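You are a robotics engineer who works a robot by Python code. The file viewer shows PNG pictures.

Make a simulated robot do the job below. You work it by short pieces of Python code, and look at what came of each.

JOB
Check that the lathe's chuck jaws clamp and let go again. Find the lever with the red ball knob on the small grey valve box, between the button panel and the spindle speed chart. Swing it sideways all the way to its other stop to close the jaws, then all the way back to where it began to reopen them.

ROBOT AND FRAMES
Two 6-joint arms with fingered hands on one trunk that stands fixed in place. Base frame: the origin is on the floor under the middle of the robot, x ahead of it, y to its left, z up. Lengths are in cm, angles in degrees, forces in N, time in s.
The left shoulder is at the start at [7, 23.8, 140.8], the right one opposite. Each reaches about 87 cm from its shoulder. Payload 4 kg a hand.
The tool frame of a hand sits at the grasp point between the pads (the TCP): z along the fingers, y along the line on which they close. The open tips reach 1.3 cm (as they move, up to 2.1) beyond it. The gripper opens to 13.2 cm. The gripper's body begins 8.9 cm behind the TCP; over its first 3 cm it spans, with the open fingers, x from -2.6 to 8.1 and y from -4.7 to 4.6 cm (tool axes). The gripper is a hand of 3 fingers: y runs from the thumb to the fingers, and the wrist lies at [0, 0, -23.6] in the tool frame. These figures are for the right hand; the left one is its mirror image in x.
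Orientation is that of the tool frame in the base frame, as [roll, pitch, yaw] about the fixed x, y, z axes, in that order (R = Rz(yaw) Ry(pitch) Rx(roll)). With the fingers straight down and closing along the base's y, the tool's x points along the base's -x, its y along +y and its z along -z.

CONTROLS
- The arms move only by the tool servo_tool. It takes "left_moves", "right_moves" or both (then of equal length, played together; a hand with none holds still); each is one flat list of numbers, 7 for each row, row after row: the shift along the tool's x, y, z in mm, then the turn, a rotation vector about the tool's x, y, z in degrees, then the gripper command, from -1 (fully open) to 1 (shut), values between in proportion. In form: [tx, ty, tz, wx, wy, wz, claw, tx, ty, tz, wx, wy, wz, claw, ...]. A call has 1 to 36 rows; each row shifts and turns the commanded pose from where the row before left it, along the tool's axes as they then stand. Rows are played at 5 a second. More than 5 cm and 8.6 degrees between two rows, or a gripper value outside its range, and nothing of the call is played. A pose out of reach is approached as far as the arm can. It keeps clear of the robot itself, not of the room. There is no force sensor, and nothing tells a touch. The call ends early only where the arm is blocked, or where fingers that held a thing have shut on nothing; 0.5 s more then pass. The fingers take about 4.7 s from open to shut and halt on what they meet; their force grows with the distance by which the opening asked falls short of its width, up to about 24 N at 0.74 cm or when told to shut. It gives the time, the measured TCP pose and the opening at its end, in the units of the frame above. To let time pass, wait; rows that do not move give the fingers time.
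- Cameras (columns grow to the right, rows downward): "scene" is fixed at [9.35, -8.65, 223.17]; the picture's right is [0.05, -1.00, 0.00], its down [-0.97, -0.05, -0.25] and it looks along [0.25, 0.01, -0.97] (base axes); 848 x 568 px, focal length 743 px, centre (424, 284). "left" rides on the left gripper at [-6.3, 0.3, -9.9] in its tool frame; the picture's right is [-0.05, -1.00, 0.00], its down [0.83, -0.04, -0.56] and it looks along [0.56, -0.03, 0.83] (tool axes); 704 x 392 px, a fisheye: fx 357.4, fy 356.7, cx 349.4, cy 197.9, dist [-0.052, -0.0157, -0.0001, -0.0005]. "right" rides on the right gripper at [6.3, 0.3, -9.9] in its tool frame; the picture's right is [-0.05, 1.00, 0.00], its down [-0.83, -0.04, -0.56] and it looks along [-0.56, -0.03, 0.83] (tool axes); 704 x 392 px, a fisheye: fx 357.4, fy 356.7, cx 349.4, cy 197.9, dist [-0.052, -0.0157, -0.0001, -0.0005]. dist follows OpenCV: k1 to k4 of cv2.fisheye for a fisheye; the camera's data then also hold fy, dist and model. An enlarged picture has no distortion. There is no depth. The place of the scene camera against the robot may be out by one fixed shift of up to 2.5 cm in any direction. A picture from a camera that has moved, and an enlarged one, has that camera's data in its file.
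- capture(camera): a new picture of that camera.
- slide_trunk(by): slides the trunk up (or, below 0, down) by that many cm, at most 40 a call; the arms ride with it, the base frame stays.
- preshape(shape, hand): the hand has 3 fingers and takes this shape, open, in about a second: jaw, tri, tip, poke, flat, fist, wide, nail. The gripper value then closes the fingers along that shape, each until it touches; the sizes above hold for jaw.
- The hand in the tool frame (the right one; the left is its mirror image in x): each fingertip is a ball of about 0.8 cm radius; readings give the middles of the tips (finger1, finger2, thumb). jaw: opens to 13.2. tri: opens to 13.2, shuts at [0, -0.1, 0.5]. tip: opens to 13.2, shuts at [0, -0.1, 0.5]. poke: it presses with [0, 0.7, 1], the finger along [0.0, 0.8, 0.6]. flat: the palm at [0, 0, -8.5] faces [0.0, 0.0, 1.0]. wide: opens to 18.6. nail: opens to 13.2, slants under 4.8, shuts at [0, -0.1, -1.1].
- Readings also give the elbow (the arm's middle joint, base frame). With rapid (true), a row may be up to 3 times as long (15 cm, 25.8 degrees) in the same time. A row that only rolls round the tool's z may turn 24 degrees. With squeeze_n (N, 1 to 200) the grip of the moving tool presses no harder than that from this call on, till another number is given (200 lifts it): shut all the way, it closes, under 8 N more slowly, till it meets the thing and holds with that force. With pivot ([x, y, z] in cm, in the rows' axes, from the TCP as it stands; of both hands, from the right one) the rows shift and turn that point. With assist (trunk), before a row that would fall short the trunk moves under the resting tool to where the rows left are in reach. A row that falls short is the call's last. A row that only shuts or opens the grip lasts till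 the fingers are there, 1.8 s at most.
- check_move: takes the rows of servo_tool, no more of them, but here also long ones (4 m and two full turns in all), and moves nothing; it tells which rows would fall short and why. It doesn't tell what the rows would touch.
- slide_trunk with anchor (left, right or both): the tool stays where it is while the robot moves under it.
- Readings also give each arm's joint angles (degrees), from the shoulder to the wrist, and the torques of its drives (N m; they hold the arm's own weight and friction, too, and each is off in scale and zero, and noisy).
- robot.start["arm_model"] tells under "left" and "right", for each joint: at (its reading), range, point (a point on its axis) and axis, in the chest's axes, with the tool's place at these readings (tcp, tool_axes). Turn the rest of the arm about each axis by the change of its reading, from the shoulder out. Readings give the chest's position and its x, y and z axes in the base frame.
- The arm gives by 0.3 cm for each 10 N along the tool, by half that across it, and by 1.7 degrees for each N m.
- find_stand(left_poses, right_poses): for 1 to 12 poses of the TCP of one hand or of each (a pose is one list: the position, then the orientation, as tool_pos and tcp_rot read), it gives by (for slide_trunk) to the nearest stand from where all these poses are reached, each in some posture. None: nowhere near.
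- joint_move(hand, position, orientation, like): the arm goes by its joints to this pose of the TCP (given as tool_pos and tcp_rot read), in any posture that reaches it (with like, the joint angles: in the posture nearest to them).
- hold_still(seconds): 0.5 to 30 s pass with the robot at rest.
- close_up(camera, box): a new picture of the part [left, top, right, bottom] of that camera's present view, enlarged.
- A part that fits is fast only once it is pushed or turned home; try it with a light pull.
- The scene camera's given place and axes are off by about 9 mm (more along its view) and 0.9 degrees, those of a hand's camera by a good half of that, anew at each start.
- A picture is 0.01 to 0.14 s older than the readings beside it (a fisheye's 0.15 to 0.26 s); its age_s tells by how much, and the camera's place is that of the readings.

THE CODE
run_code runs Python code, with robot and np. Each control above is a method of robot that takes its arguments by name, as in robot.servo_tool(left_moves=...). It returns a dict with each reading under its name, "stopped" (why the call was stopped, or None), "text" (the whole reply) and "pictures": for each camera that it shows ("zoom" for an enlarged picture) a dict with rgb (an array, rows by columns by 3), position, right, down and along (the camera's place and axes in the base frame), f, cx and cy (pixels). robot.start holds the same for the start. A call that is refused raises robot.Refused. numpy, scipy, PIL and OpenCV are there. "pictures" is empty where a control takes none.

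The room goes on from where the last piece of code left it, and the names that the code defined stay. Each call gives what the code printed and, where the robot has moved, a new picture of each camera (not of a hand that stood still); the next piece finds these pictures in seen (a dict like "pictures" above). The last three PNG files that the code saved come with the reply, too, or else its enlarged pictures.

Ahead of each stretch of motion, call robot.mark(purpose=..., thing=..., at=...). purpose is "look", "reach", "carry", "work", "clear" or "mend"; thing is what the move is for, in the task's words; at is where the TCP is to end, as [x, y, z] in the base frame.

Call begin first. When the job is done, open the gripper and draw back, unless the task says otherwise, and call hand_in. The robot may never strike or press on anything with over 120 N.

Request:
begin()

```text
The code runs in /workdir/runs/start0.
t: 0.0
left_tool_pos: [41.05, 36.2, 135.14]
left_tcp_rot: [-179.9, 0.2, -179.9]
left_gripper_width: 13.2
left_shape: jaw
left_fingertips: [[-1.15, 7.37, 0.48], [1.11, 7.4, 0.47], [-0.05, -7.43, 0.4]]
left_joint angles: [-1.5, 146.6, 0.0, 112.4, -35.8, 69.8, -77.1]
left_joint torques: [7.1, 7.46, 0.17, -4.08, -0.01, -0.01, 0.01]
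left_elbow: [10.38, 41.42, 167.55]
right_tool_pos: [35.72, -42.28, 144.93]
right_tcp_rot: [180.0, -0.1, 180.0]
right_gripper_width: 13.2
right_shape: jaw
right_fingertips: [[1.19, 7.39, 0.51], [-1.19, 7.41, 0.47], [-0.01, -7.52, 0.45]]
right_joint angles: [13.9, 137.8, 0.0, 103.9, -40.8, 93.4, 99.3]
right_joint torques: [3.29, 9.48, 0.21, -4.16, 0.02, -0.07, -0.08]
right_elbow: [4.25, -45.39, 164.52]
trunk travel left (down, up): [-85.4, 8.6]
chest position: [0.28, -0.04, 140.73]
chest axes: [[1.0, -0.0002, -0.0015], [0.0002, 1.0, 0.0002], [0.0015, -0.0002, 1.0]]
at 0 s; pictures: scene, right, left
```

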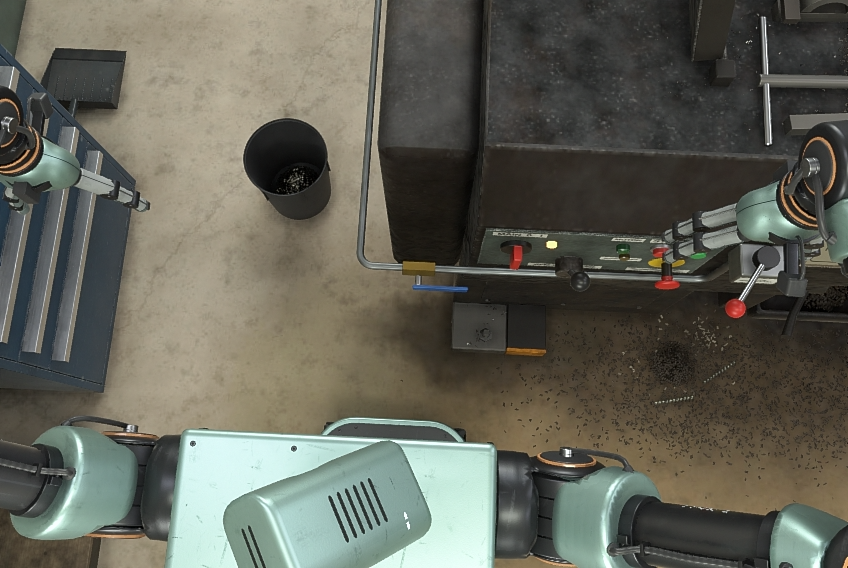

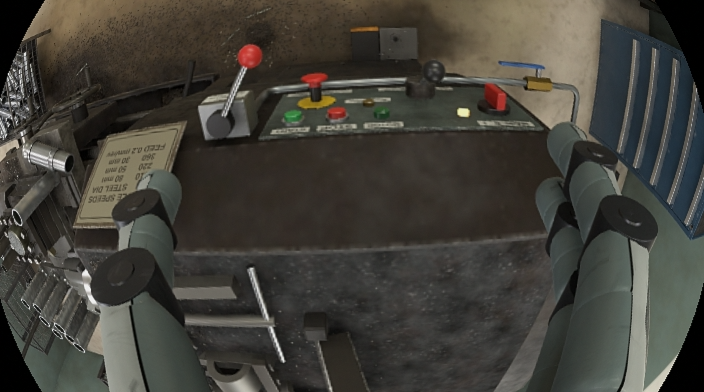

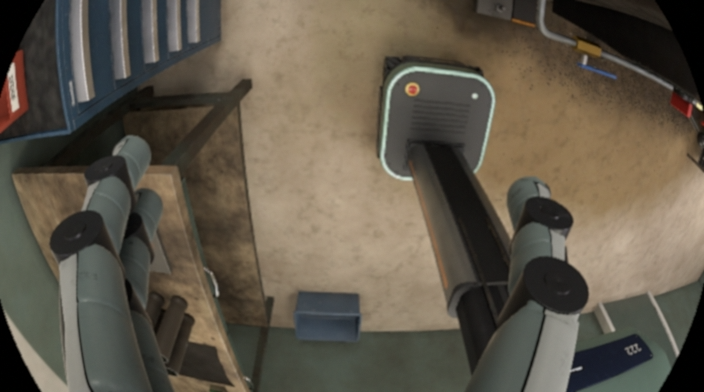

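```python
from PIL import Image
import json
S=robot.start
for k,v in S['pictures'].items():
    print(k,{a:(b if a!='rgb' else b.shape) for a,b in v.items()})
print(S['arm_model'])
z1=robot.close_up(camera='scene',box=[690,215,830,335])
z2=robot.close_up(camera='right',box=[170,25,310,155])
for n,z in (('z1',z1),('z2',z2)):
    p=z['pictures']['zoom']
    print({a:(b if a!='rgb' else b.shape) for a,b in p.items()})
    Image.fromarray(p['rgb']).save(n+'.png')
```

```text
scene {'position': array([  9.35,  -8.65, 223.17]), 'right': array([ 0.0472, -0.9989,  0.    ]), 'down': array([-0.9674, -0.0457, -0.249 ]), 'along': array([ 0.2488,  0.0117, -0.9685]), 'f': 743.2, 'cx': 424.0, 'cy': 284.0, 'age_s': 0.068, 'rgb': (568, 848, 3)}
right {'position': array([ 29.44, -41.88, 154.85]), 'right': array([5.250e-02, 9.986e-01, 4.000e-04]), 'down': array([ 0.8309, -0.044 ,  0.5546]), 'along': array([ 0.5539, -0.0288, -0.8321]), 'f': 357.4, 'cx': 349.4, 'cy': 197.9, 'fy': 356.7, 'dist': array([-0.052 , -0.0157, -0.0001, -0.0005]), 'model': 'fisheye', 'age_s': 0.189, 'rgb': (392, 704, 3)}
left {'position': array([ 47.48,  36.47, 145.17]), 'right': array([ 0.0509, -0.9987,  0.0021]), 'down': array([-0.8317, -0.0412,  0.5537]), 'along': array([-0.5529, -0.03  , -0.8328]), 'f': 357.4, 'cx': 349.4, 'cy': 197.9, 'fy': 356.7, 'dist': array([-0.052 , -0.0157, -0.0001, -0.0005]), 'model': 'fisheye', 'age_s': 0.23, 'rgb': (392, 704, 3)}
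{'left': {'at': [-1.53, 146.58, 0.0, 112.44, -35.78, 69.77, -77.11], 'range': [[-66.0, 170.0], [-23.0, 147.0], [0.0, 0.0], [2.0, 144.0], [-164.0, 164.0], [-115.0, 115.0], [-172.0, 172.0]], 'point': [[6.79, 16.81, 0.05], [6.79, 23.79, 0.05], [6.99, 29.09, 8.07], [10.46, 41.45, 26.72], [20.9, 40.85, 25.54], [40.55, 36.34, 18.21], [40.57, 36.33, 12.71]], 'axis': [[0.0, -1.0, 0.0002], [0.9997, 0.0, -0.0252], [0.0, 0.0, 0.0], [-0.0139, 0.8346, -0.5507], [-0.9159, 0.2103, 0.3418], [0.2232, 0.9748, -0.0016], [-0.0039, 0.0025, 1.0]], 'slides': [False, False, False, False, False, False, False], 'tcp': [40.64, 36.28, -5.42], 'tool_axes': [[-1.0, 0.0001, -0.0039], [0.0001, 1.0, -0.0025], [0.0039, -0.0025, -1.0]]}, 'right': {'at': [13.86, 137.75, 0.0, 103.87, -40.84, 93.43, 99.3], 'range': [[-66.0, 170.0], [-23.0, 147.0], [0.0, 0.0], [2.0, 144.0], [-164.0, 164.0], [-115.0, 115.0], [-172.0, 172.0]], 'point': [[6.79, -16.76, 0.06], [6.79, -23.74, 0.06], [5.07, -30.2, 6.97], [3.97, -45.29, 23.81], [14.1, -45.61, 26.7], [35.22, -42.16, 28.02], [35.24, -42.16, 22.52]], 'axis': [[0.0, -1.0, 0.0002], [-0.9705, 0.0, -0.241], [0.0, 0.0, 0.0], [-0.1621, 0.7404, 0.6524], [0.985, 0.1612, 0.0618], [-0.1614, 0.9869, -0.0004], [0.002, -0.0001, -1.0]], 'slides': [False, False, False, False, False, False, False], 'tcp': [35.27, -42.16, 4.39], 'tool_axes': [[-1.0, 0.0002, -0.002], [0.0002, 1.0, -0.0001], [0.002, -0.0001, -1.0]]}}
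{'position': array([  9.35,  -8.65, 223.17]), 'right': array([ 0.0472, -0.9989,  0.    ]), 'down': array([-0.9674, -0.0457, -0.249 ]), 'along': array([ 0.2488,  0.0117, -0.9685]), 'f': 3517.7, 'cx': -1158.9, 'cy': 326.6, 'age_s': 0.068, 'rgb': (568, 848, 3)}
{'position': array([ 29.44, -41.88, 154.85]), 'right': array([5.250e-02, 9.986e-01, 4.000e-04]), 'down': array([ 0.8309, -0.044 ,  0.5546]), 'along': array([ 0.5539, -0.0288, -0.8321]), 'f': 1353.7, 'cx': 854.5, 'cy': 846.6, 'age_s': 0.189, 'rgb': (704, 704, 3)}
at 0 s; pictures: z1.png, z2.png
```

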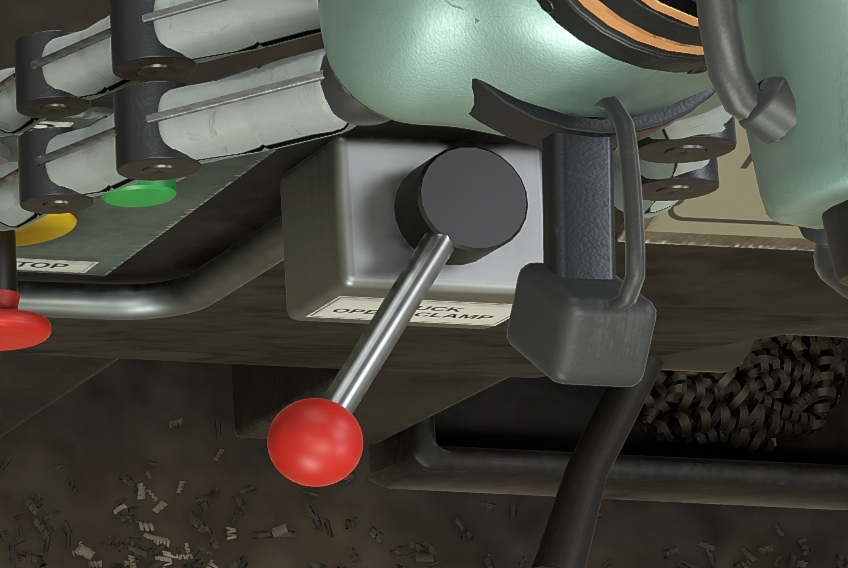

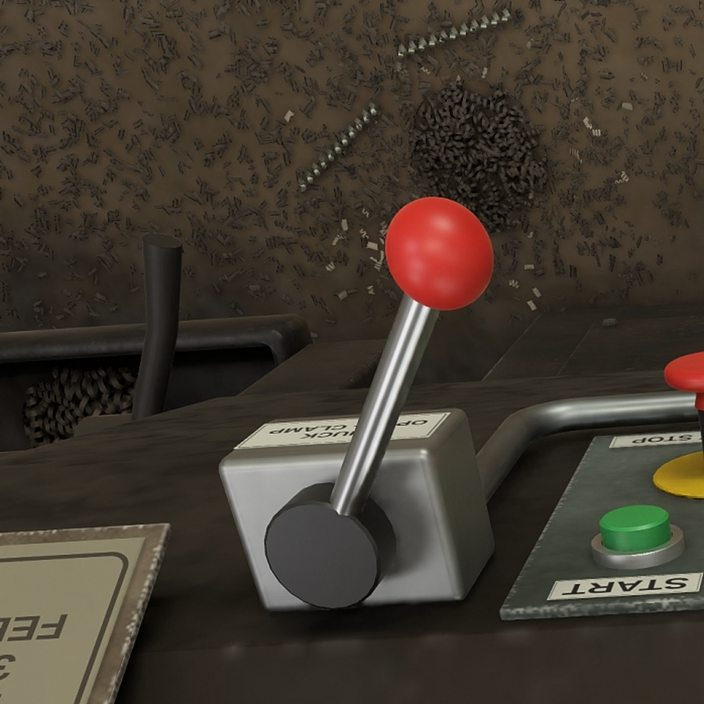

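```python
import cv2
def ray(p,u,v):
    if p.get('model')=='fisheye':
        K=np.array([[p['f'],0,p['cx']],[0,p['fy'],p['cy']],[0,0,1.]])
        x,y=cv2.fisheye.undistortPoints(np.array([[[u,v]]],float),K,np.array(p['dist'],float))[0,0]
    else:
        x=(u-p['cx'])/p['f'];y=(v-p['cy'])/p['f']
    d=np.array(p['along'])+x*np.array(p['right'])+y*np.array(p['down'])
    return np.array(p['position'],float),d/np.linalg.norm(d)
def tri(rs):
    A=np.zeros((3,3));b=np.zeros(3)
    for o,d in rs:
        M=np.eye(3)-np.outer(d,d);A+=M;b+=M@o
    x=np.linalg.solve(A,b)
    return x,[float(np.linalg.norm(np.cross(x-o,d))) for o,d in rs]
def proj(p,X):
    q=np.array(X)-p['position'];x,y,z=q@p['right'],q@p['down'],q@p['along']
    if p.get('model')=='fisheye':
        K=np.array([[p['f'],0,p['cx']],[0,p['fy'],p['cy']],[0,0,1.]])
        return cv2.fisheye.distortPoints(np.array([[[x/z,y/z]]],float),K,np.array(p['dist'],float))[0,0]
    return np.array([p['cx']+p['f']*x/z,p['cy']+p['f']*y/z])
P1=z1['pictures']['zoom'];P2=z2['pictures']['zoom']
def redblob(p,near):
    im=p['rgb'].astype(int)
    m=((im[...,0]>90)&(im[...,0]>1.5*im[...,1])&(im[...,0]>1.5*im[...,2])).astype(np.uint8)
    cs,_=cv2.findContours(m,cv2.RETR_EXTERNAL,cv2.CHAIN_APPROX_NONE)
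    c=[c for c in cs if cv2.pointPolygonTest(c,near,False)>=0][0]
    c=cv2.convexHull(c)[:,0,:]
    D=np.array([ray(p,u,v)[1] for u,v in c])
    w=np.linalg.lstsq(D,np.ones(len(D)),rcond=None)[0]
    n=np.linalg.norm(w)
    return (np.array(p['position']),w/n),np.arccos(1/n)
r1,a1=redblob(P1,(315,441));r2,a2=redblob(P2,(440,253))
B,e=tri([r1,r2]);print('ball',B,e,[np.linalg.norm(B-r[0])*np.sin(a) for r,a in((r1,a1),(r2,a2))])
for n,a,b in [('hubtop',(474,198),(322,555)),('rod root',(437,241),(346,508)),('box front left top',(350,285),(428,453)),('box back left top',(342,139),(458,598)),('box front left bot',(290,316),(463,410))]:
    print(n,tri([ray(P1,*a),ray(P2,*b)]))
ps=S['pictures']
for n,a,b in [('estop',(667,284),(314,78)),('black ball',(580,283),(434,70)),('lamp',(552,244),(463,112)),('brass',(419,268),(538,84)),('Tbar1',(763,17),(282,361)),('Tbar2',(768,144),(250,268))]:
    print(n,tri([ray(ps['scene'],*a),ray(ps['right'],*b)]))
```

```text
ball [ 35.65064336 -53.57499705 115.41802157] [0.20357770690834237, 0.20357770690833285] [np.float64(1.3953716751248484), np.float64(1.4126381878476282)]
hubtop (array([ 41.36891205, -55.75776635, 122.80482286]), [0.0008731439436321013, 0.0008731439436292694])
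rod root (array([ 40.59235872, -55.37895266, 121.2564231 ]), [0.15008521162941693, 0.15008521162942356])
box front left top (array([ 40.34856561, -54.31957108, 117.34373525]), [0.24733861160451862, 0.24733861160452392])
box back left top (array([ 45.10609809, -54.59428432, 116.78626334]), [0.0690954187002361, 0.06909541870025113])
box front left bot (array([ 41.17942089, -55.26383125, 110.27422378]), [0.19082751647765056, 0.1908275164776504])
estop (array([ 42.31335885, -47.83887679, 102.63406277]), [0.07571971605069504, 0.07571971605069235])
black ball (array([ 39.6792445 , -31.63531548, 110.71259593]), [0.12381706904330653, 0.12381706904330396])
lamp (array([ 45.76441016, -27.26717959, 110.5204237 ]), [0.028904131739315452, 0.028904131739295336])
brass (array([45.41613138, -6.0489096 , 93.94493748]), [0.06480585420253866, 0.06480585420252764])
Tbar1 (array([ 75.93563131, -54.56845251, 128.3595573 ]), [0.17248169904848956, 0.17248169904847405])
Tbar2 (array([ 56.19866882, -54.32893501, 127.80467197]), [0.05713039911064308, 0.0571303991106565])
at 0 s; pictures: none, as the robot has not moved
```

```python
from scipy.spatial.transform import Rotation as Rot, Slerp
def RM(e): return Rot.from_euler('xyz',e,degrees=True)
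def gcmd(w): return float(np.clip(1-2*w/13.2,-1,1))
def rows_from(p0,R0,poses):
    out=[];p=np.array(p0,float);R=R0
    for q,Q,g in poses:
        out+=list(R.inv().apply(np.array(q)-p)*10)+list((R.inv()*Q).as_rotvec(degrees=True))+[g]
        p=np.array(q,float);R=Q
    return [float(x) for x in out]
def line(p0,R0,g0,p1,R1,g1,n):
    sl=Slerp([0,1],Rot.concatenate([R0,R1]));o=[]
    for i in range(1,n+1):
        t=i/n;s=t*t*(3-2*t)
        o.append((np.array(p0)*(1-s)+np.array(p1)*s,sl(s),g0+(g1-g0)*t))
    return o
def show(r):
    for k in('t','stopped','right_tool_pos','right_tcp_rot','right_gripper_width','right_fingertips','right_joint angles','right_joint torques','right_elbow','chest position'): print(k,r.get(k))
pc=np.array(S['right_tool_pos']);Rc=RM(S['right_tcp_rot'])
p1=np.array([35.4,-53.3,125.]);R1=RM([180,0,155])
path=line(pc,Rc,-1,p1,R1,gcmd(7),12)
rows=rows_from(pc,Rc,path)
full=rows_from(pc,Rc,path+[([35.6,-53.5,116],R1,0),([34.7,-57.5,116],RM([180,0,180]),0),([36,-62,116],RM([180,0,212]),0)])
print(robot.check_move(right_moves=full)['text'])
```

```text
right hand would fall short: row 7, 8, 9, 10, 11, 12, 13, 14, 15 (row 7: joint 5 at its end (1 is at the shoulder); short by 2.8 cm and 3.0 degrees; the last pose is in reach with the trunk moved by -20.0 cm; with assist the robot looks for a place from which the rows are in reach)
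right fingertips at the last pose, as now bent (base frame): [[30.9, -56.3, 115.6], [33.0, -55.0, 115.6], [39.9, -68.3, 115.8]]
at 0 s; pictures: scene
```

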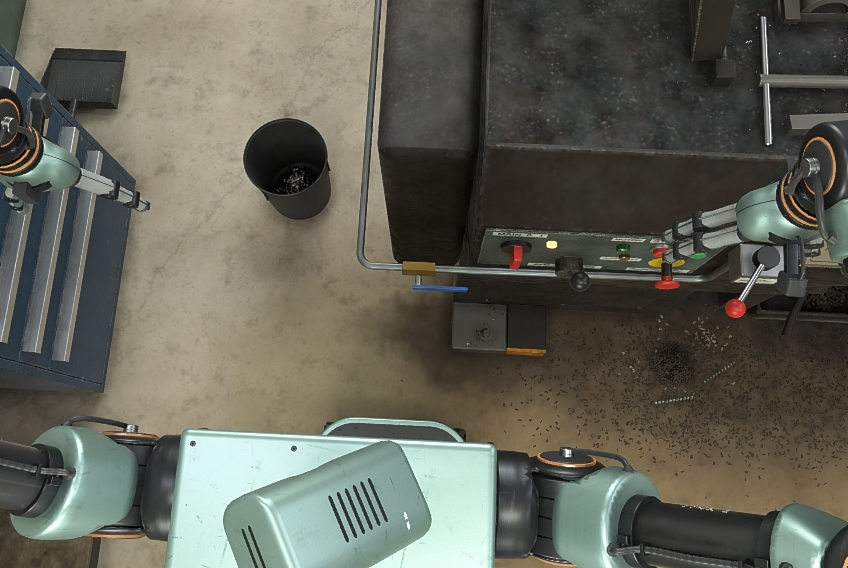

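```python
from scipy.optimize import least_squares
AM=S['arm_model']['right']
def fk(q,chest=np.array(S['chest position'])):
    R=Rot.identity();t=np.zeros(3);pts=[]
    for i in range(7):
        pt=np.array(AM['point'][i]);ax=np.array(AM['axis'][i])
        pts.append(R.apply(pt)+t+chest)
        Ri=Rot.from_rotvec(ax*np.radians(q[i]-AM['at'][i]))
        t=t+R.apply(pt-Ri.apply(pt));R=R*Ri
    return R.apply(AM['tcp'])+t+chest,R*Rot.from_matrix(np.array(AM['tool_axes']).T),pts
def ik(p,R,q0,chest=np.array(S['chest position'])):
    def f(x):
        q=np.insert(x,2,0);a,b,_=fk(q,chest)
        return np.r_[a-p,(b.inv()*R).as_rotvec()*30]
    s=least_squares(f,np.delete(q0,2))
    return np.insert(s.x,2,0),s.cost
def hand(th,tilt): # th: turn about vertical; tilt: fingers lean forward
    return Rot.from_euler('z',th,degrees=True)*Rot.from_euler('y',-tilt,degrees=True)*RM([180,0,180])
np.set_printoptions(precision=2,suppress=True)
print(hand(0,30).as_matrix())
for dz in (0,-10,-20):
  for tilt in (0,20,30,45,60):
    q=np.array(AM['at']);print('dz',dz,'tilt',tilt)
    for p,th in (([35.4,-53.3,125],-25),([35.6,-53.5,116],-25),([34.7,-57.5,116],0),([36,-62,116],32)):
        q,c=ik(np.array(p),hand(th,tilt),q,np.array(S['chest position'])+[0,0,dz]);print('  ',q,round(c,3))
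```

```text
[[-0.87  0.    0.5 ]
 [ 0.    1.    0.  ]
 [-0.5   0.   -0.87]]
dz 0 tilt 0
   [ 14.29  90.     0.   100.94 -86.72 108.79 126.41] 8.512
   [ -2.46  90.     0.   100.64 -89.9   93.22 125.65] 11.176
   [ -2.58  90.     0.    91.57 -89.44  93.94  91.57] 14.975
   [ -2.4   90.     0.    82.09 -89.23  92.33  50.07] 7.718
dz 0 tilt 20
   [ 15.76  90.     0.   112.64 -97.55 101.8  136.52] 43.251
   [  -4.36   89.99    0.    113.65 -106.18   84.76  141.32] 48.866
   [ -3.08  90.     0.    89.49 -88.33  80.93  89.04] 71.007
   [ -5.32  90.     0.    66.38 -69.97  83.4   31.05] 29.978
dz 0 tilt 30
   [  14.52   89.99    0.    121.62 -105.98   99.13  145.72] 66.738
   [  -9.15   89.98    0.    123.95 -121.39   82.26  156.03] 69.716
   [ -4.7   90.     0.    86.85 -85.76  72.69  85.25] 113.594
   [-10.96  90.     0.    56.89 -54.18  80.42  16.75] 38.801
dz 0 tilt 45
   [   5.27   89.97    0.    139.63 -128.27   98.15  166.64] 96.765
   [ -28.59   89.95    0.    138.95 -159.65   83.57  184.58] 83.201
   [-23.3   90.01   0.    61.02 -37.23  56.32  32.23] 183.001
   [-27.82  90.01   0.    46.   -21.41  79.53  -7.18] 39.847
dz 0 tilt 60
   [ -21.9    89.89    0.    152.56 -169.8   101.33  188.11] 102.492
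   [ -54.37   89.92    0.    139.23 -201.67   86.78  207.81] 66.142
   [ -77.13   89.99    0.     82.85 -279.18   66.38  281.16] 143.78
   [ -48.66   90.      0.     44.66 -346.95   82.58  332.27] 27.472
dz -10 tilt 0
   [ 31.74  90.     0.   100.19 -83.59 122.23 127.01] 0.417
   [ 16.06  90.     0.   100.42 -86.54 110.14 125.97] 7.129
   [ 16.3   90.     0.    91.74 -88.94 111.45  91.98] 10.167
   [ 16.09  90.     0.    82.64 -91.76 109.44  50.44] 4.477
dz -10 tilt 20
   [ 35.73  90.     0.   109.37 -91.53 115.75 131.63] 17.433
   [ 17.81  90.     0.   111.66 -96.85 103.14 135.29] 40.329
   [ 19.27  90.     0.    90.12 -88.78 101.88  90.23] 58.222
   [ 17.2   90.     0.    68.41 -79.53 102.05  38.44] 24.493
dz -10 tilt 30
   [ 36.83  90.     0.   115.67 -96.23 112.85 136.11] 34.634
   [  16.91   89.99    0.    120.22 -104.65  100.36  143.82] 63.733
   [ 20.2   90.     0.    88.54 -88.17  96.67  88.47] 97.79
   [ 15.45  90.01   0.    59.24 -70.54  99.01  29.3 ] 36.403
dz -10 tilt 45
   [  36.14   89.99    0.    128.56 -106.02  109.47  147.05] 67.249
   [   9.04   89.98    0.    137.81 -124.99   98.89  163.67] 95.683
   [ 20.27  90.     0.    82.05 -84.12  87.68  80.74] 176.041
   [  6.35  90.01   0.    44.43 -49.79  96.14  11.89] 48.628
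dz -10 tilt 60
   [  27.98   89.97    0.    146.14 -124.49  108.88  164.28] 97.286
   [ -16.33   89.89    0.    152.33 -164.46  101.88  185.56] 105.245
   [-15.6   90.     0.    37.39 -17.15  80.29  10.5 ] 248.633
   [-15.16  90.01   0.    34.49 -16.73  95.92  -6.57] 48.212
dz -20 tilt 0
   [ 14.68 123.7    0.    89.2  -56.46 105.22 114.31] 0.0
   [ 33.21  90.     0.    99.71 -83.62 123.11 126.59] 0.057
   [ 33.78  90.     0.    92.28 -88.32 124.87  92.82] 0.5
   [ 22.73  99.13   0.    83.31 -83.71 113.72  50.78] 0.0
dz -20 tilt 20
   [ 51.3   90.     0.   106.36 -89.   124.34 127.86] 0.047
   [ 37.3   90.     0.   108.5  -91.42 116.55 130.64] 14.271
   [ 38.97  90.     0.    91.24 -88.72 116.55  91.64] 23.489
   [ 36.79  90.     0.    72.91 -84.86 115.75  45.4 ] 6.63
dz -20 tilt 30
   [ 53.26  90.     0.   110.7  -92.73 121.08 129.3 ] 3.811
   [ 38.51  90.     0.   114.47 -95.92 113.58 134.69] 30.345
   [ 41.23  90.     0.    90.41 -88.75 112.39  90.75] 48.944
   [ 37.52  90.     0.    65.76 -79.58 112.62  40.54] 15.017
dz -20 tilt 45
   [ 55.19  90.     0.   118.73 -98.87 116.54 133.61] 20.647
   [  38.23   89.99    0.    126.6  -105.06  109.97  144.69] 62.319
   [ 44.15  90.     0.    88.21 -88.34 105.94  88.43] 105.896
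   [ 35.94  90.     0.    53.04 -68.9  108.61  30.33] 30.43
dz -20 tilt 60
   [  54.97   89.99    0.    129.59 -107.19  112.81  141.61] 48.718
   [  31.52   89.97    0.    143.51 -121.74  108.8   160.97] 94.143
   [ 46.2   90.     0.    81.97 -85.88  98.9   81.65] 185.57
   [ 27.59  90.01   0.    39.02 -51.1  105.93  16.73] 43.26
at 0 s; pictures: none, as the robot has not moved
```

```python
for dz in (-20,-24,-28,-32):
  for tilt in (0,10):
    print('dz',dz,'tilt',tilt)
    for p,th in (([35.4,-53.3,125],-25),([35.6,-53.5,116],-25),([34.5,-57.5,115],0),([36,-62,115],32),([38,-65,115],50)):
        q,c=ik(np.array(p),hand(th,tilt),np.array(AM['at']),np.array(S['chest position'])+[0,0,dz]);print('  ',q,round(c,3))
print(robot.find_stand(right_poses=[[35.4,-53.3,125,180,0,155],[35.6,-53.5,115,180,0,155],[34.5,-57.5,115,180,0,180],[36,-62,115,180,0,-148]])['text'])
```

```text
dz -20 tilt 0
   [ 14.68 123.7    0.    89.2  -56.46 105.22 114.31] 0.0
   [ 33.21  90.     0.    99.71 -83.62 123.11 126.59] 0.057
   [ 32.28  90.     0.    92.19 -88.37 124.01  92.72] 1.276
   [ 31.54  90.     0.    84.18 -93.55 121.52  51.18] 0.002
   [  5.01 110.01   0.    73.55 -72.12 100.48  24.3 ] 0.0
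dz -20 tilt 10
   [ 27.97 114.51   0.    98.16 -67.53 105.96 121.19] 0.0
   [ 35.48  90.     0.   103.69 -87.43 119.76 128.06] 4.031
   [ 34.94  90.     0.    91.72 -88.6  119.84  92.17] 10.129
   [ 33.59  90.     0.    78.75 -89.23 117.98  48.56] 2.239
   [ 13.95 102.81   0.    70.34 -73.02 103.89  22.51] 0.0
dz -24 tilt 0
   [ 10.82 131.26   0.    82.25 -50.14 105.96 108.95] 0.0
   [ 20.2  111.2    0.    95.74 -66.94 108.12 120.62] 0.0
   [ 29.19  99.48   0.    91.57 -79.65 119.01  91.77] 0.0
   [ 14.46 109.95   0.    79.68 -72.89 107.84  47.81] 0.0
   [  0.67 117.46   0.    68.41 -64.45 100.49  20.6 ] 0.0
dz -24 tilt 10
   [ 21.89 125.71   0.    91.49 -58.31 102.09 115.  ] 0.0
   [ 41.77  90.     0.   103.02 -86.46 123.67 127.52] 0.303
   [ 41.52  90.     0.    92.07 -88.38 124.12  92.61] 2.978
   [ 39.99  90.     0.    80.05 -89.92 122.19  49.96] 0.022
   [  5.79 112.6    0.    65.12 -61.9  101.7   18.56] 0.0
dz -28 tilt 0
   [  6.92 137.4    0.    74.01 -45.12 108.58 103.66] 0.0
   [ 15.03 121.85   0.    90.1  -58.11 105.07 115.09] 0.0
   [ 18.58 114.96   0.    86.09 -66.29 110.28  86.22] 0.0
   [  8.46 119.07   0.    73.81 -64.07 106.07  43.31] 0.0
   [ -3.42 123.79   0.    61.82 -58.07 102.19  16.32] 0.0
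dz -28 tilt 10
   [ 17.16 133.73   0.    83.76 -51.38 102.08 109.14] 0.0
   [ 29.32 111.25   0.    99.08 -70.27 107.42 122.22] 0.0
   [ 47.4   90.     0.    92.4  -88.14 127.53  93.03] 0.003
   [ 20.09 110.54   0.    74.96 -67.69 107.81  45.3 ] 0.0
   [  83.98   60.09    0.     58.34 -153.38  145.98    2.  ] 0.0
dz -32 tilt 0
   [  2.4  142.57   0.    64.   -41.18 112.76  98.21] 0.0
   [ 11.13 129.72   0.    83.42 -51.48 105.38 109.75] 0.0
   [ 12.97 124.14   0.    79.51 -58.37 108.77  80.84] 0.0
   [  3.48 126.2    0.    66.54 -57.34 106.97  38.37] 0.0
   [ -8.12 129.41   0.    53.23 -52.49 105.34  11.33] 0.0
dz -32 tilt 10
   [ 12.51 140.03   0.    74.7  -45.88 104.36 103.47] 0.0
   [ 22.58 123.55   0.    92.66 -60.24 102.25 116.02] 0.0
   [ 27.31 114.59   0.    86.29 -66.51 108.92  86.43] 0.0
   [ 12.06 120.15   0.    67.88 -57.78 106.06  40.11] 0.0
   [ -6.3  126.12   0.    49.27 -46.99 106.1    9.44] 0.0
by: -30.0
at 0 s; pictures: scene
```

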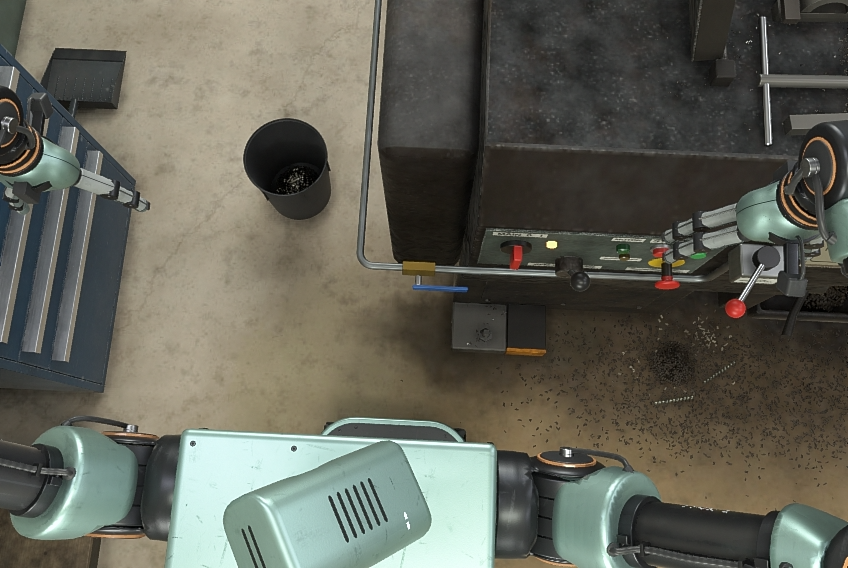

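```python
print(ik(np.array([35.7,-42.3,127]),hand(0,0),np.array(AM['at']),np.array(S['chest position'])+[0,0,-30]))
print(ik(np.array([35.7,-42.3,125]),hand(0,0),np.array(AM['at']),np.array(S['chest position'])+[0,0,-30]))
print(ik(np.array([35.4,-53.3,145]),hand(-25,0),np.array(AM['at']),np.array(S['chest position'])))
print(ik(np.array([35.4,-53.3,124]),hand(-25,0),np.array(AM['at']),np.array(S['chest position'])+[0,0,-30]))
```

```text
(array([  7.43, 152.61,   0.  ,  80.4 , -28.32, 106.01,  85.42]), np.float64(2.715604510887553e-28))
(array([  8.84, 150.65,   0.  ,  84.99, -29.83, 103.28,  87.48]), np.float64(1.069628730067057e-18))
(array([ 14.68, 123.7 ,   0.  ,  89.2 , -56.46, 105.22, 114.31]), np.float64(1.1792378269399941e-28))
(array([  5.87, 138.77,   0.  ,  71.7 , -44.04, 109.48, 102.32]), np.float64(2.646056411110261e-26))
at 0 s; pictures: none, as the robot has not moved
```

```python
p1=np.array([35.5,-53.3,151.]);R1=hand(-25,0)
rows=rows_from(pc,Rc,line(pc,Rc,-1,p1,R1,gcmd(6.5),11))
c=robot.check_move(right_moves=rows);print(c['text'])
if 'fall short' not in c['text']:
    robot.mark(purpose='reach',thing='lever with the red ball knob',at=[35.5,-53.3,151])
    r=robot.servo_tool(right_moves=rows);show(r);pc,Rc=p1,R1
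```

```text
every row is in reach
right fingertips at the last pose, as now bent (base frame): [[37.4, -46.0, 150.7], [39.5, -47.0, 150.7], [32.2, -60.0, 150.8]]
t 3.5
stopped None
right_tool_pos [35.44, -53.28, 151.25]
right_tcp_rot [179.8, 0.0, 155.1]
right_gripper_width 6.43
right_fingertips [[1.28, 4.02, 0.45], [-1.23, 3.94, 0.5], [0.05, -4.15, 0.4]]
right_joint angles [9.2, 134.8, 0.0, 77.8, -47.1, 107.6, 105.9]
right_joint torques [3.12, 11.91, 0.11, -3.38, 0.1, -0.07, -0.03]
right_elbow [6.37, -46.17, 163.5]
chest position [0.28, -0.06, 140.73]
at 3 s; pictures: scene, right
```

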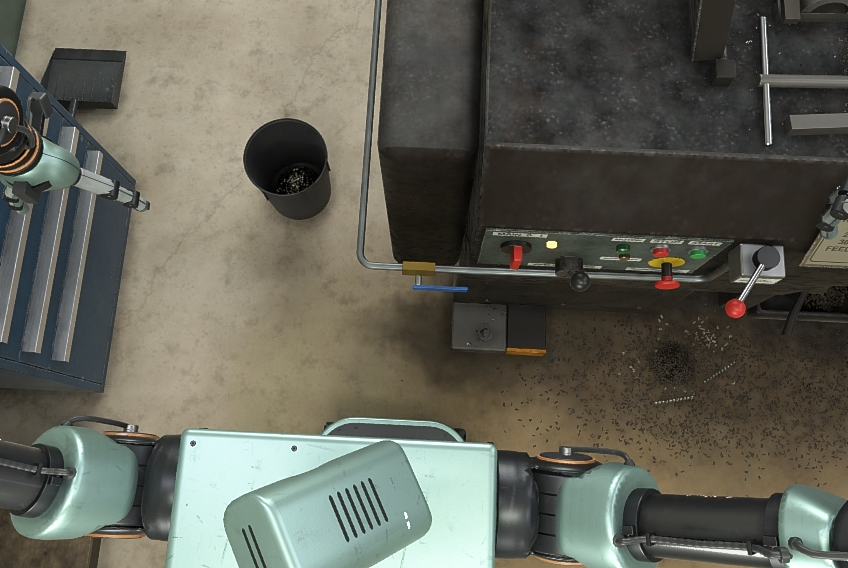

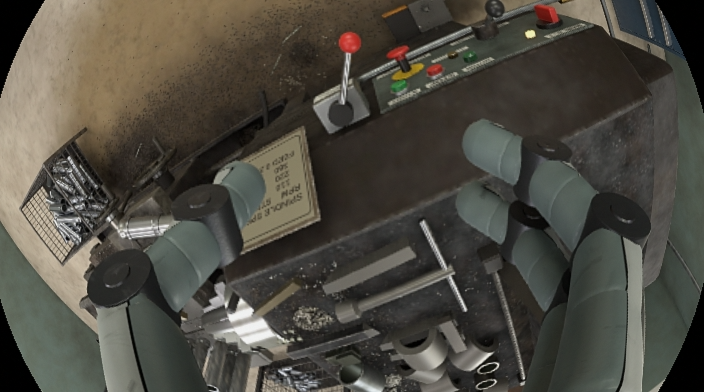

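```python
V2=seen['right']
P3=robot.close_up(camera='right',box=[285,22,405,142])['pictures']['zoom']
P4=robot.close_up(camera='scene',box=[690,215,830,335])['pictures']['zoom']
P5=robot.close_up(camera='right',box=[130,230,330,392])['pictures']['zoom']
for n,p in(('a',P3),('b',P4),('c',P5)):Image.fromarray(p['rgb']).save(n+'.png')
```

```text
at 3 s; pictures: a.png, b.png, c.png
```

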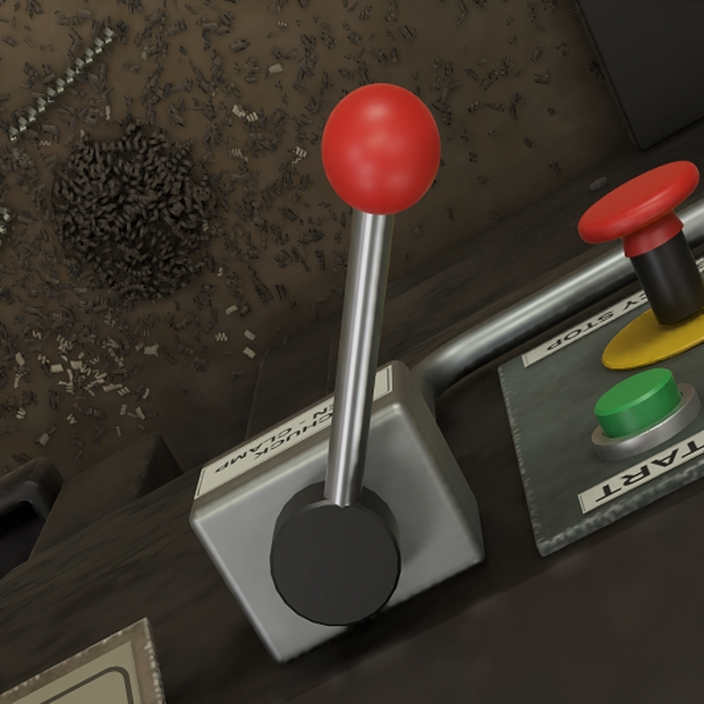

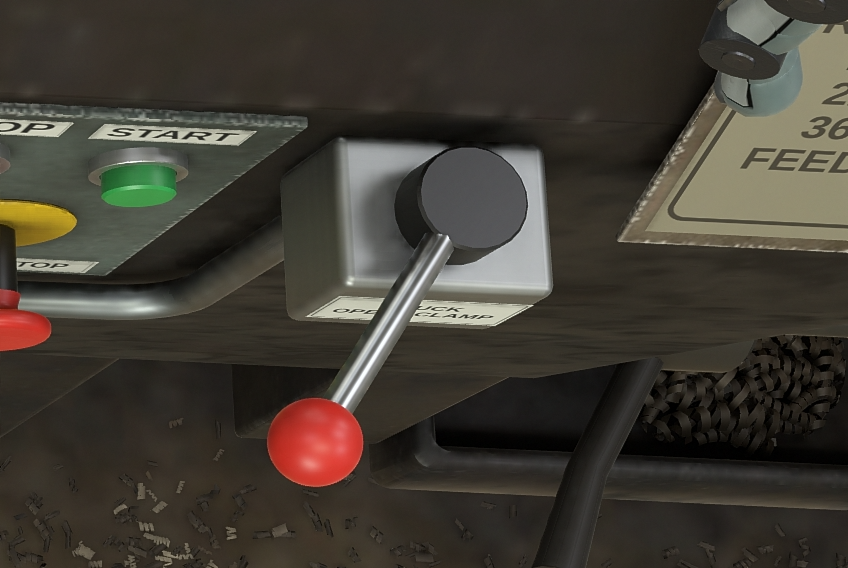

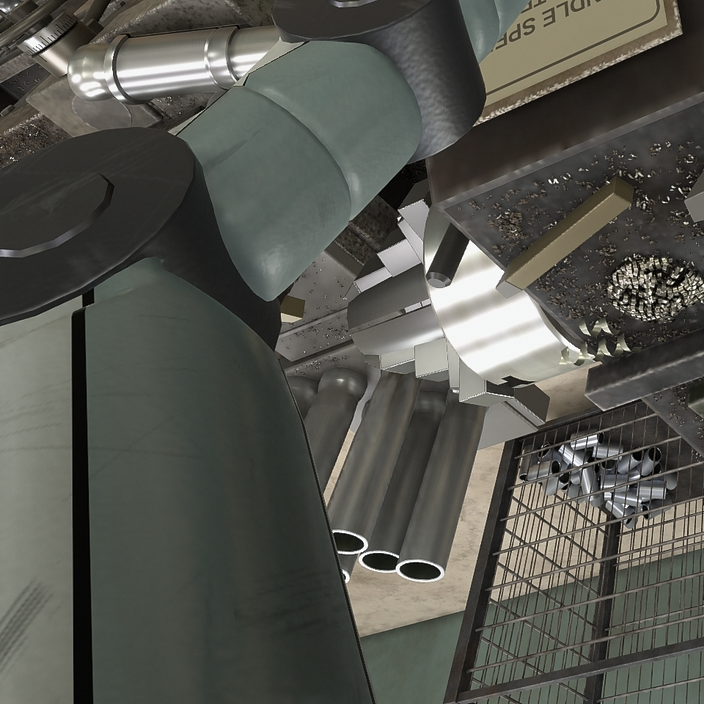

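```python
r3,a3=redblob(P3,(381,148))
B,e=tri([r2,r3]);print('ball',B,e,[np.linalg.norm(B-r[0])*np.sin(a) for r,a in((r1,a1),(r2,a2),(r3,a3))])
print(tri([r1,r2,r3]))
for n,a,b,c in [('hubtop',(474,198),(322,555),(335,563)),('rod root',(437,241),(346,508),(344,500)),('box FL',(350,285),(428,453),(398,404)),('box BL',(342,139),(458,598),(481,556)),('box FR',(549,290),(224,463),(194,519)),('box BR',(540,148),(268,609),(281,659))]:
    print(n,tri([ray(P2,*b),ray(P3,*c)]),tri([ray(P1,*a),ray(P2,*b),ray(P3,*c)]))
```

```text
ball [ 35.8  -53.42 115.56] [0.002399296220950748, 0.0023992962209713935] [np.float64(1.3935588008195536), np.float64(1.4072756421997958), np.float64(1.4085239798704605)]
(array([ 35.65, -53.45, 115.73]), [0.2699260694969698, 0.14027157635409482, 0.13251132334234858])
hubtop (array([ 44.54, -59.44, 114.31]), [0.008176336370023796, 0.008176336370010147]) (array([ 44.07, -59.2 , 115.25]), [0.3067211193070621, 0.202093570903625, 0.17690281519686776])
rod root (array([ 43.23, -58.46, 113.88]), [0.016477258797376368, 0.016477258797390783]) (array([ 42.87, -58.32, 114.49]), [0.3427865366536314, 0.17542785584627513, 0.1974515289969429])
box FL (array([ 42.22, -56.21, 111.8 ]), [0.03950298904775308, 0.03950298904776942]) (array([ 41.73, -56.03, 112.93]), [0.3790899191147417, 0.2788557873055589, 0.16545110766820648])
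box BL (array([ 46.79, -55.98, 112.81]), [0.01952481687518529, 0.019524816875177785]) (array([ 46.3 , -55.79, 113.78]), [0.2393242535541489, 0.18006154737769822, 0.14519567548712708])
box FR (array([ 42.3 , -62.86, 111.72]), [0.04239964101523815, 0.042399641015237126]) (array([ 41.97, -62.71, 112.39]), [0.34356860448272186, 0.18262703690094556, 0.20122666436769665])
box BR (array([ 47.01, -62.6 , 112.4 ]), [0.028238372303497548, 0.02823837230348594]) (array([ 46.42, -62.24, 113.56]), [0.31189845902377616, 0.24819310317685567, 0.15510184883343037])
at 3 s; pictures: none, as the robot has not moved
```

```python
robot.mark(purpose='reach',thing='lever with the red ball knob',at=[35.5,-53.3,121.2])
r=robot.slide_trunk(by=-30);show(r)
P6=robot.close_up(camera='right',box=[230,60,470,340])['pictures']['zoom']
Image.fromarray(P6['rgb']).save('a.png')
```

```text
t 7.7
stopped None
right_tool_pos [35.27, -53.15, 121.23]
right_tcp_rot [179.8, 0.0, 155.1]
right_gripper_width 6.43
right_fingertips [[1.28, 4.02, 0.45], [-1.23, 3.94, 0.5], [0.05, -4.15, 0.4]]
right_joint angles [9.2, 134.8, 0.0, 77.9, -47.0, 107.6, 105.9]
right_joint torques [2.99, 11.57, 0.21, -4.13, -0.07, -0.16, -0.12]
right_elbow [6.39, -46.49, 133.56]
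chest position [0.11, -0.01, 110.79]
at 8 s; pictures: scene, right, left, a.png
```

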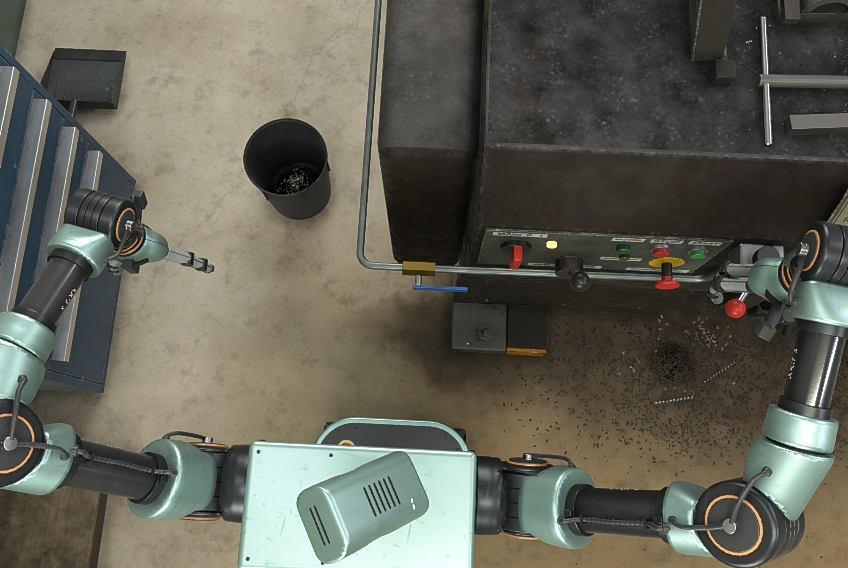

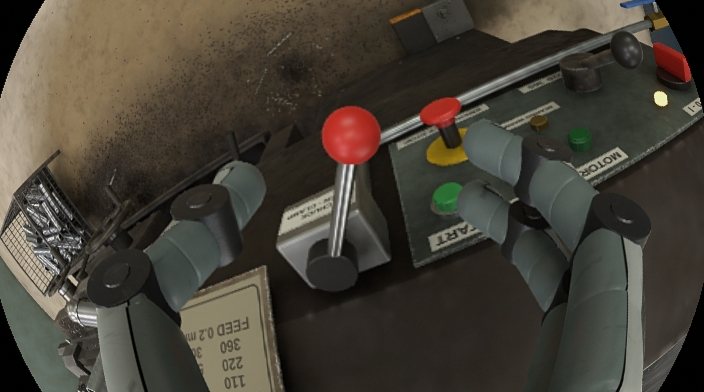

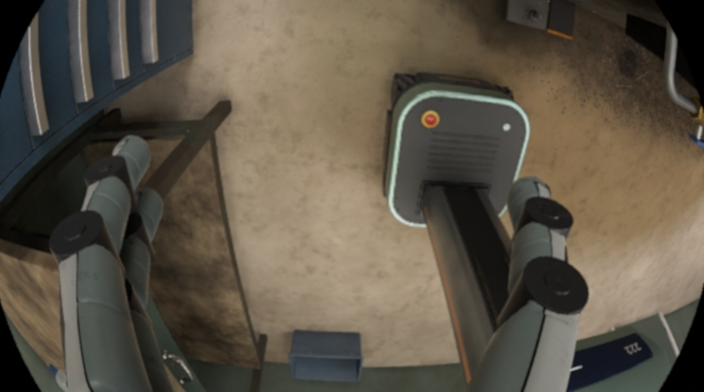

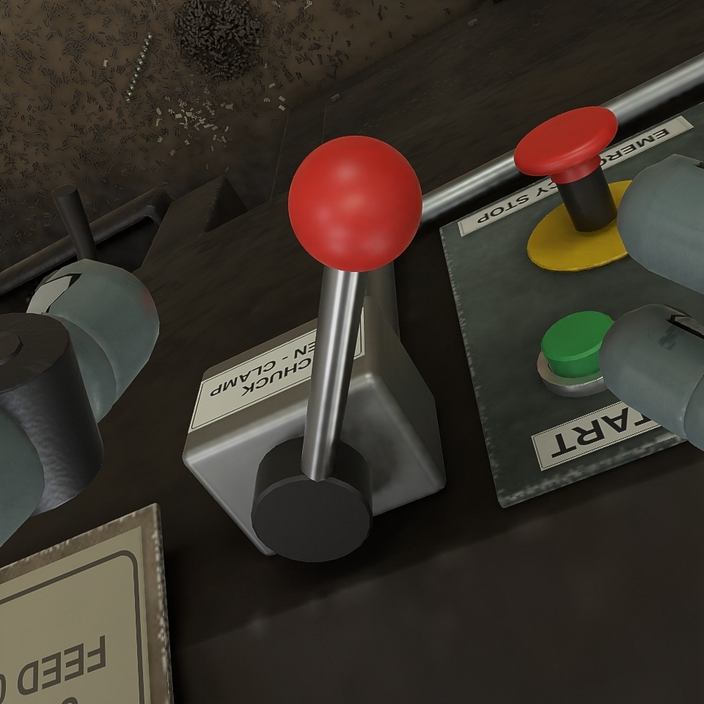

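```python
r6,a6=redblob(P6,(355,203))
B,e=tri([r2,r3,r6]);print('ball',B,e,[np.linalg.norm(B-q[0])*np.sin(a) for q,a in((r2,a2),(r3,a3),(r6,a6))])
print('by size',r6[0]+r6[1]*1.4/np.sin(a6))
for n,b,c,d in [('hubtop',(322,555),(335,563),(311,517)),('rod root',(346,508),(344,500),(318,470)),('box FL',(428,453),(398,404),(372,378)),('box BL',(458,598),(481,556),(443,484)),('box FR',(224,463),(194,519),(186,459)),('box BR',(268,609),(281,659),(268,553))]:
    print(n,tri([ray(P2,*b),ray(P3,*c),ray(P6,*d)]))
H,_=tri([ray(P2,322,555),ray(P3,335,563),ray(P6,311,517)])
# overlay a level circle on the hub's top in each view
ims=[]
for p in (P2,P3,P6):
    im=p['rgb'].copy()
    for a in np.arange(0,360,12):
        u=proj(p,H+1.7*np.array([np.cos(np.radians(a)),np.sin(np.radians(a)),0]));cv2.circle(im,tuple(int(round(x)) for x in u),1,(0,255,0),-1)
    c=proj(p,H).astype(int);ims.append(cv2.resize(im[c[1]-100:c[1]+100,c[0]-100:c[0]+100],(400,400)))
Image.fromarray(np.hstack(ims)).save('a.png')
d=B-H;print(np.hypot(*d[:2]),np.degrees(np.arctan2(d[1],-d[0])))
```

```text
ball [ 35.79 -53.4  115.7 ] [0.0211535861142873, 0.01298711293773644, 0.015853834537442393] [np.float64(1.4024897047154783), np.float64(1.4041972233256912), np.float64(1.4010987896930085)]
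by size [ 35.8  -53.4  115.72]
hubtop (array([ 44.52, -59.42, 114.38]), [0.014280736170041518, 0.009084487764055071, 0.007265685232712647])
rod root (array([ 43.14, -58.4 , 114.16]), [0.05208963849294795, 0.021380161179327856, 0.037122233551822544])
box FL (array([ 42.06, -56.08, 112.46]), [0.08993499985842386, 0.0759561238682586, 0.049893400173211956])
box BL (array([ 46.91, -56.04, 112.48]), [0.056343307316611045, 0.024079202172955907, 0.034633431724653135])
box FR (array([ 42.12, -62.61, 112.45]), [0.11278555367728554, 0.0679741839796643, 0.04921604398440206])
box BR (array([ 46.97, -62.57, 112.5 ]), [0.029139212424151115, 0.03173741820639549, 0.006098244364587321])
10.60545039750129 34.588357199745786
at 8 s; pictures: a.png
```

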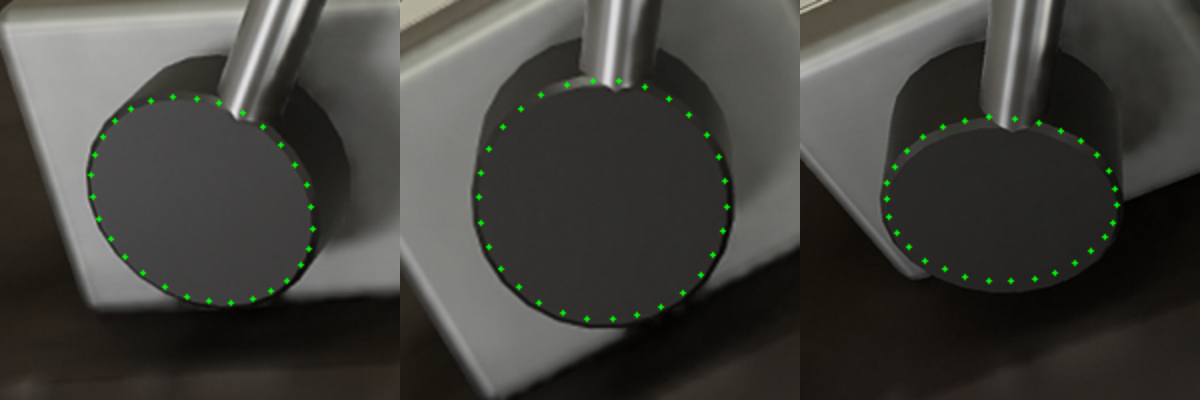

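```python
H=H+np.array([0.04,-0.02,0]);d=B-H;RAD=np.hypot(*d[:2]);TH0=-np.degrees(np.arctan2(d[1],-d[0]))
def arc(th): return np.array([H[0]-RAD*np.cos(np.radians(th)),H[1]-RAD*np.sin(np.radians(th)),B[2]])
print(TH0,arc(TH0))
pc=np.array(r['right_tool_pos']);Rc=RM(r['right_tcp_rot'])
p1=arc(TH0);R1=hand(TH0,0)
path=line(pc,Rc,gcmd(6.5),p1,R1,gcmd(4.6),6)+[(p1,R1,1.0)]
c=robot.check_move(right_moves=rows_from(pc,Rc,path+[(arc(t),hand(t,0),1.) for t in np.linspace(TH0,45,14)[1:]]));print(c['text'])
if 'fall short' not in c['text']:
    robot.mark(purpose='reach',thing='lever with the red ball knob',at=[float(x) for x in p1])
    r=robot.servo_tool(right_moves=rows_from(pc,Rc,path),squeeze_n=20);show(r);pc,Rc=p1,R1
    P7=robot.close_up(camera='right',box=[230,100,470,380])['pictures']['zoom']
    Image.fromarray(P7['rgb']).save('a.png')
```

```text
-34.55477499155006 [ 35.79 -53.4  115.7 ]
every row is in reach
right fingertips at the last pose, as now bent (base frame): [[33.4, -65.2, 115.3], [35.1, -63.5, 115.3], [40.0, -70.1, 115.4]]
t 11.5
stopped None
right_tool_pos [35.97, -53.38, 115.73]
right_tcp_rot [-180.0, 0.0, 145.5]
right_gripper_width 2.03
right_fingertips [[1.22, 1.01, 0.43], [-1.15, 1.44, 0.52], [0.01, -2.35, 0.38]]
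right_joint angles [12.8, 126.2, 0.0, 86.9, -54.4, 104.5, 121.9]
right_joint torques [3.18, 12.93, -0.08, -3.69, -0.14, -0.13, -0.06]
right_elbow [5.69, -49.9, 129.87]
chest position [0.12, 0.01, 110.79]
at 11 s; pictures: scene, right, a.png
```

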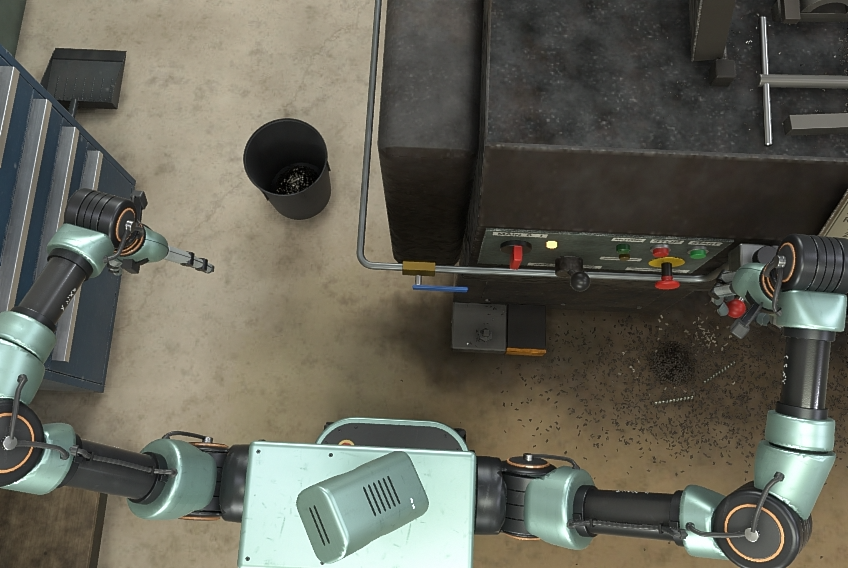

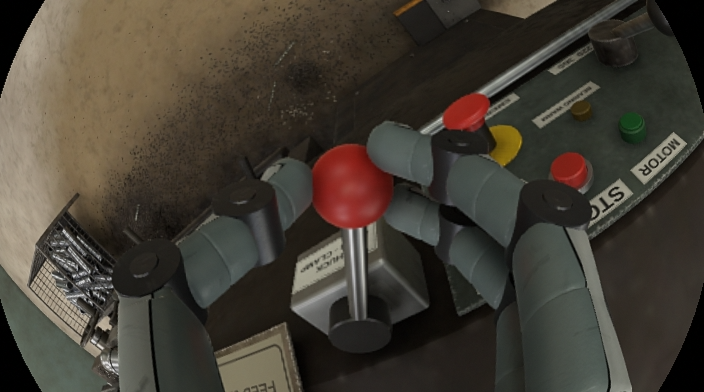

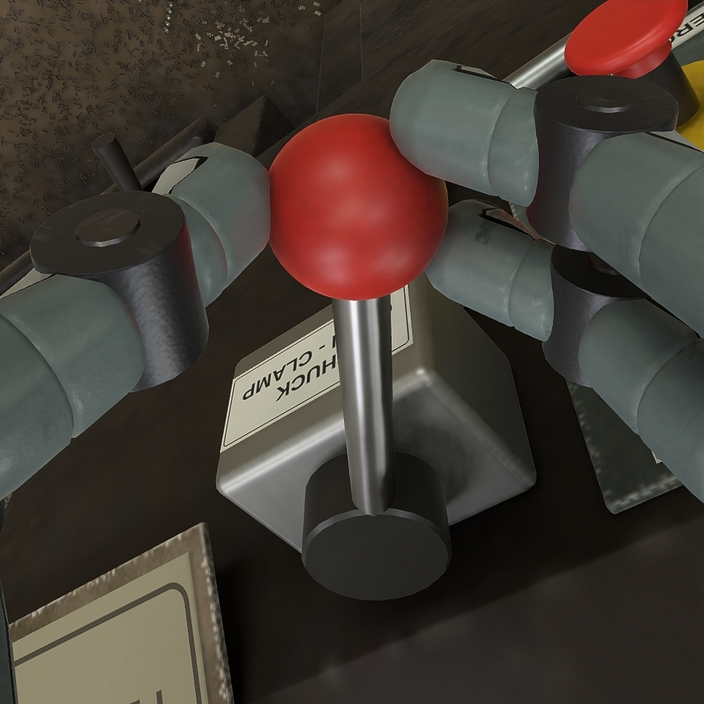

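```python
def measure(r,near=(357,205),name='a.png'):
    p=robot.close_up(camera='right',box=[230,100,470,380])['pictures']['zoom']
    im=p['rgb'].astype(int)
    m=((im[...,0]>60)&(im[...,0]>1.6*im[...,1])&(im[...,0]>1.6*im[...,2])).astype(np.uint8)
    cs,_=cv2.findContours(m,cv2.RETR_EXTERNAL,cv2.CHAIN_APPROX_NONE)
    c=max(cs,key=cv2.contourArea)[:,0,:]
    D=np.array([ray(p,u,v)[1] for u,v in c]);best=None;rg=np.random.default_rng(0)
    for i in range(600):
        try:w=np.linalg.solve(D[rg.choice(len(D),3,replace=False)],np.ones(3))
        except Exception: continue
        n=np.linalg.norm(w);e=np.abs(np.arccos(np.clip(D@w/n,-1,1))-np.arccos(1/n))*p['f']<1
        if best is None or e.sum()>best.sum():best=e
    w=np.linalg.lstsq(D[best],np.ones(best.sum()),rcond=None)[0];n=np.linalg.norm(w)
    b=p['position']+w/n*1.4/np.sin(np.arccos(1/n))
    b2=p['position']+w*(B[2]-p['position'][2])/w[2]
    d=b2-H
    print('ball',b,b2,'lever angle %.1f radius %.2f'%(-np.degrees(np.arctan2(d[1],-d[0])),np.hypot(*d[:2])),'in tool',RM(r['right_tcp_rot']).inv().apply(b-np.array(r['right_tool_pos'])))
    Image.fromarray(p['rgb']).save(name);return p
P7=measure(r)
print(proj(P7,H))
```

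```text
ball [ 35.87 -53.35 115.67] [ 35.85 -53.34 115.7 ] lever angle -35.0 radius 10.63 in tool [ 0.1  -0.03  0.06]
[371.52 552.36]
at 11 s; pictures: a.png
```

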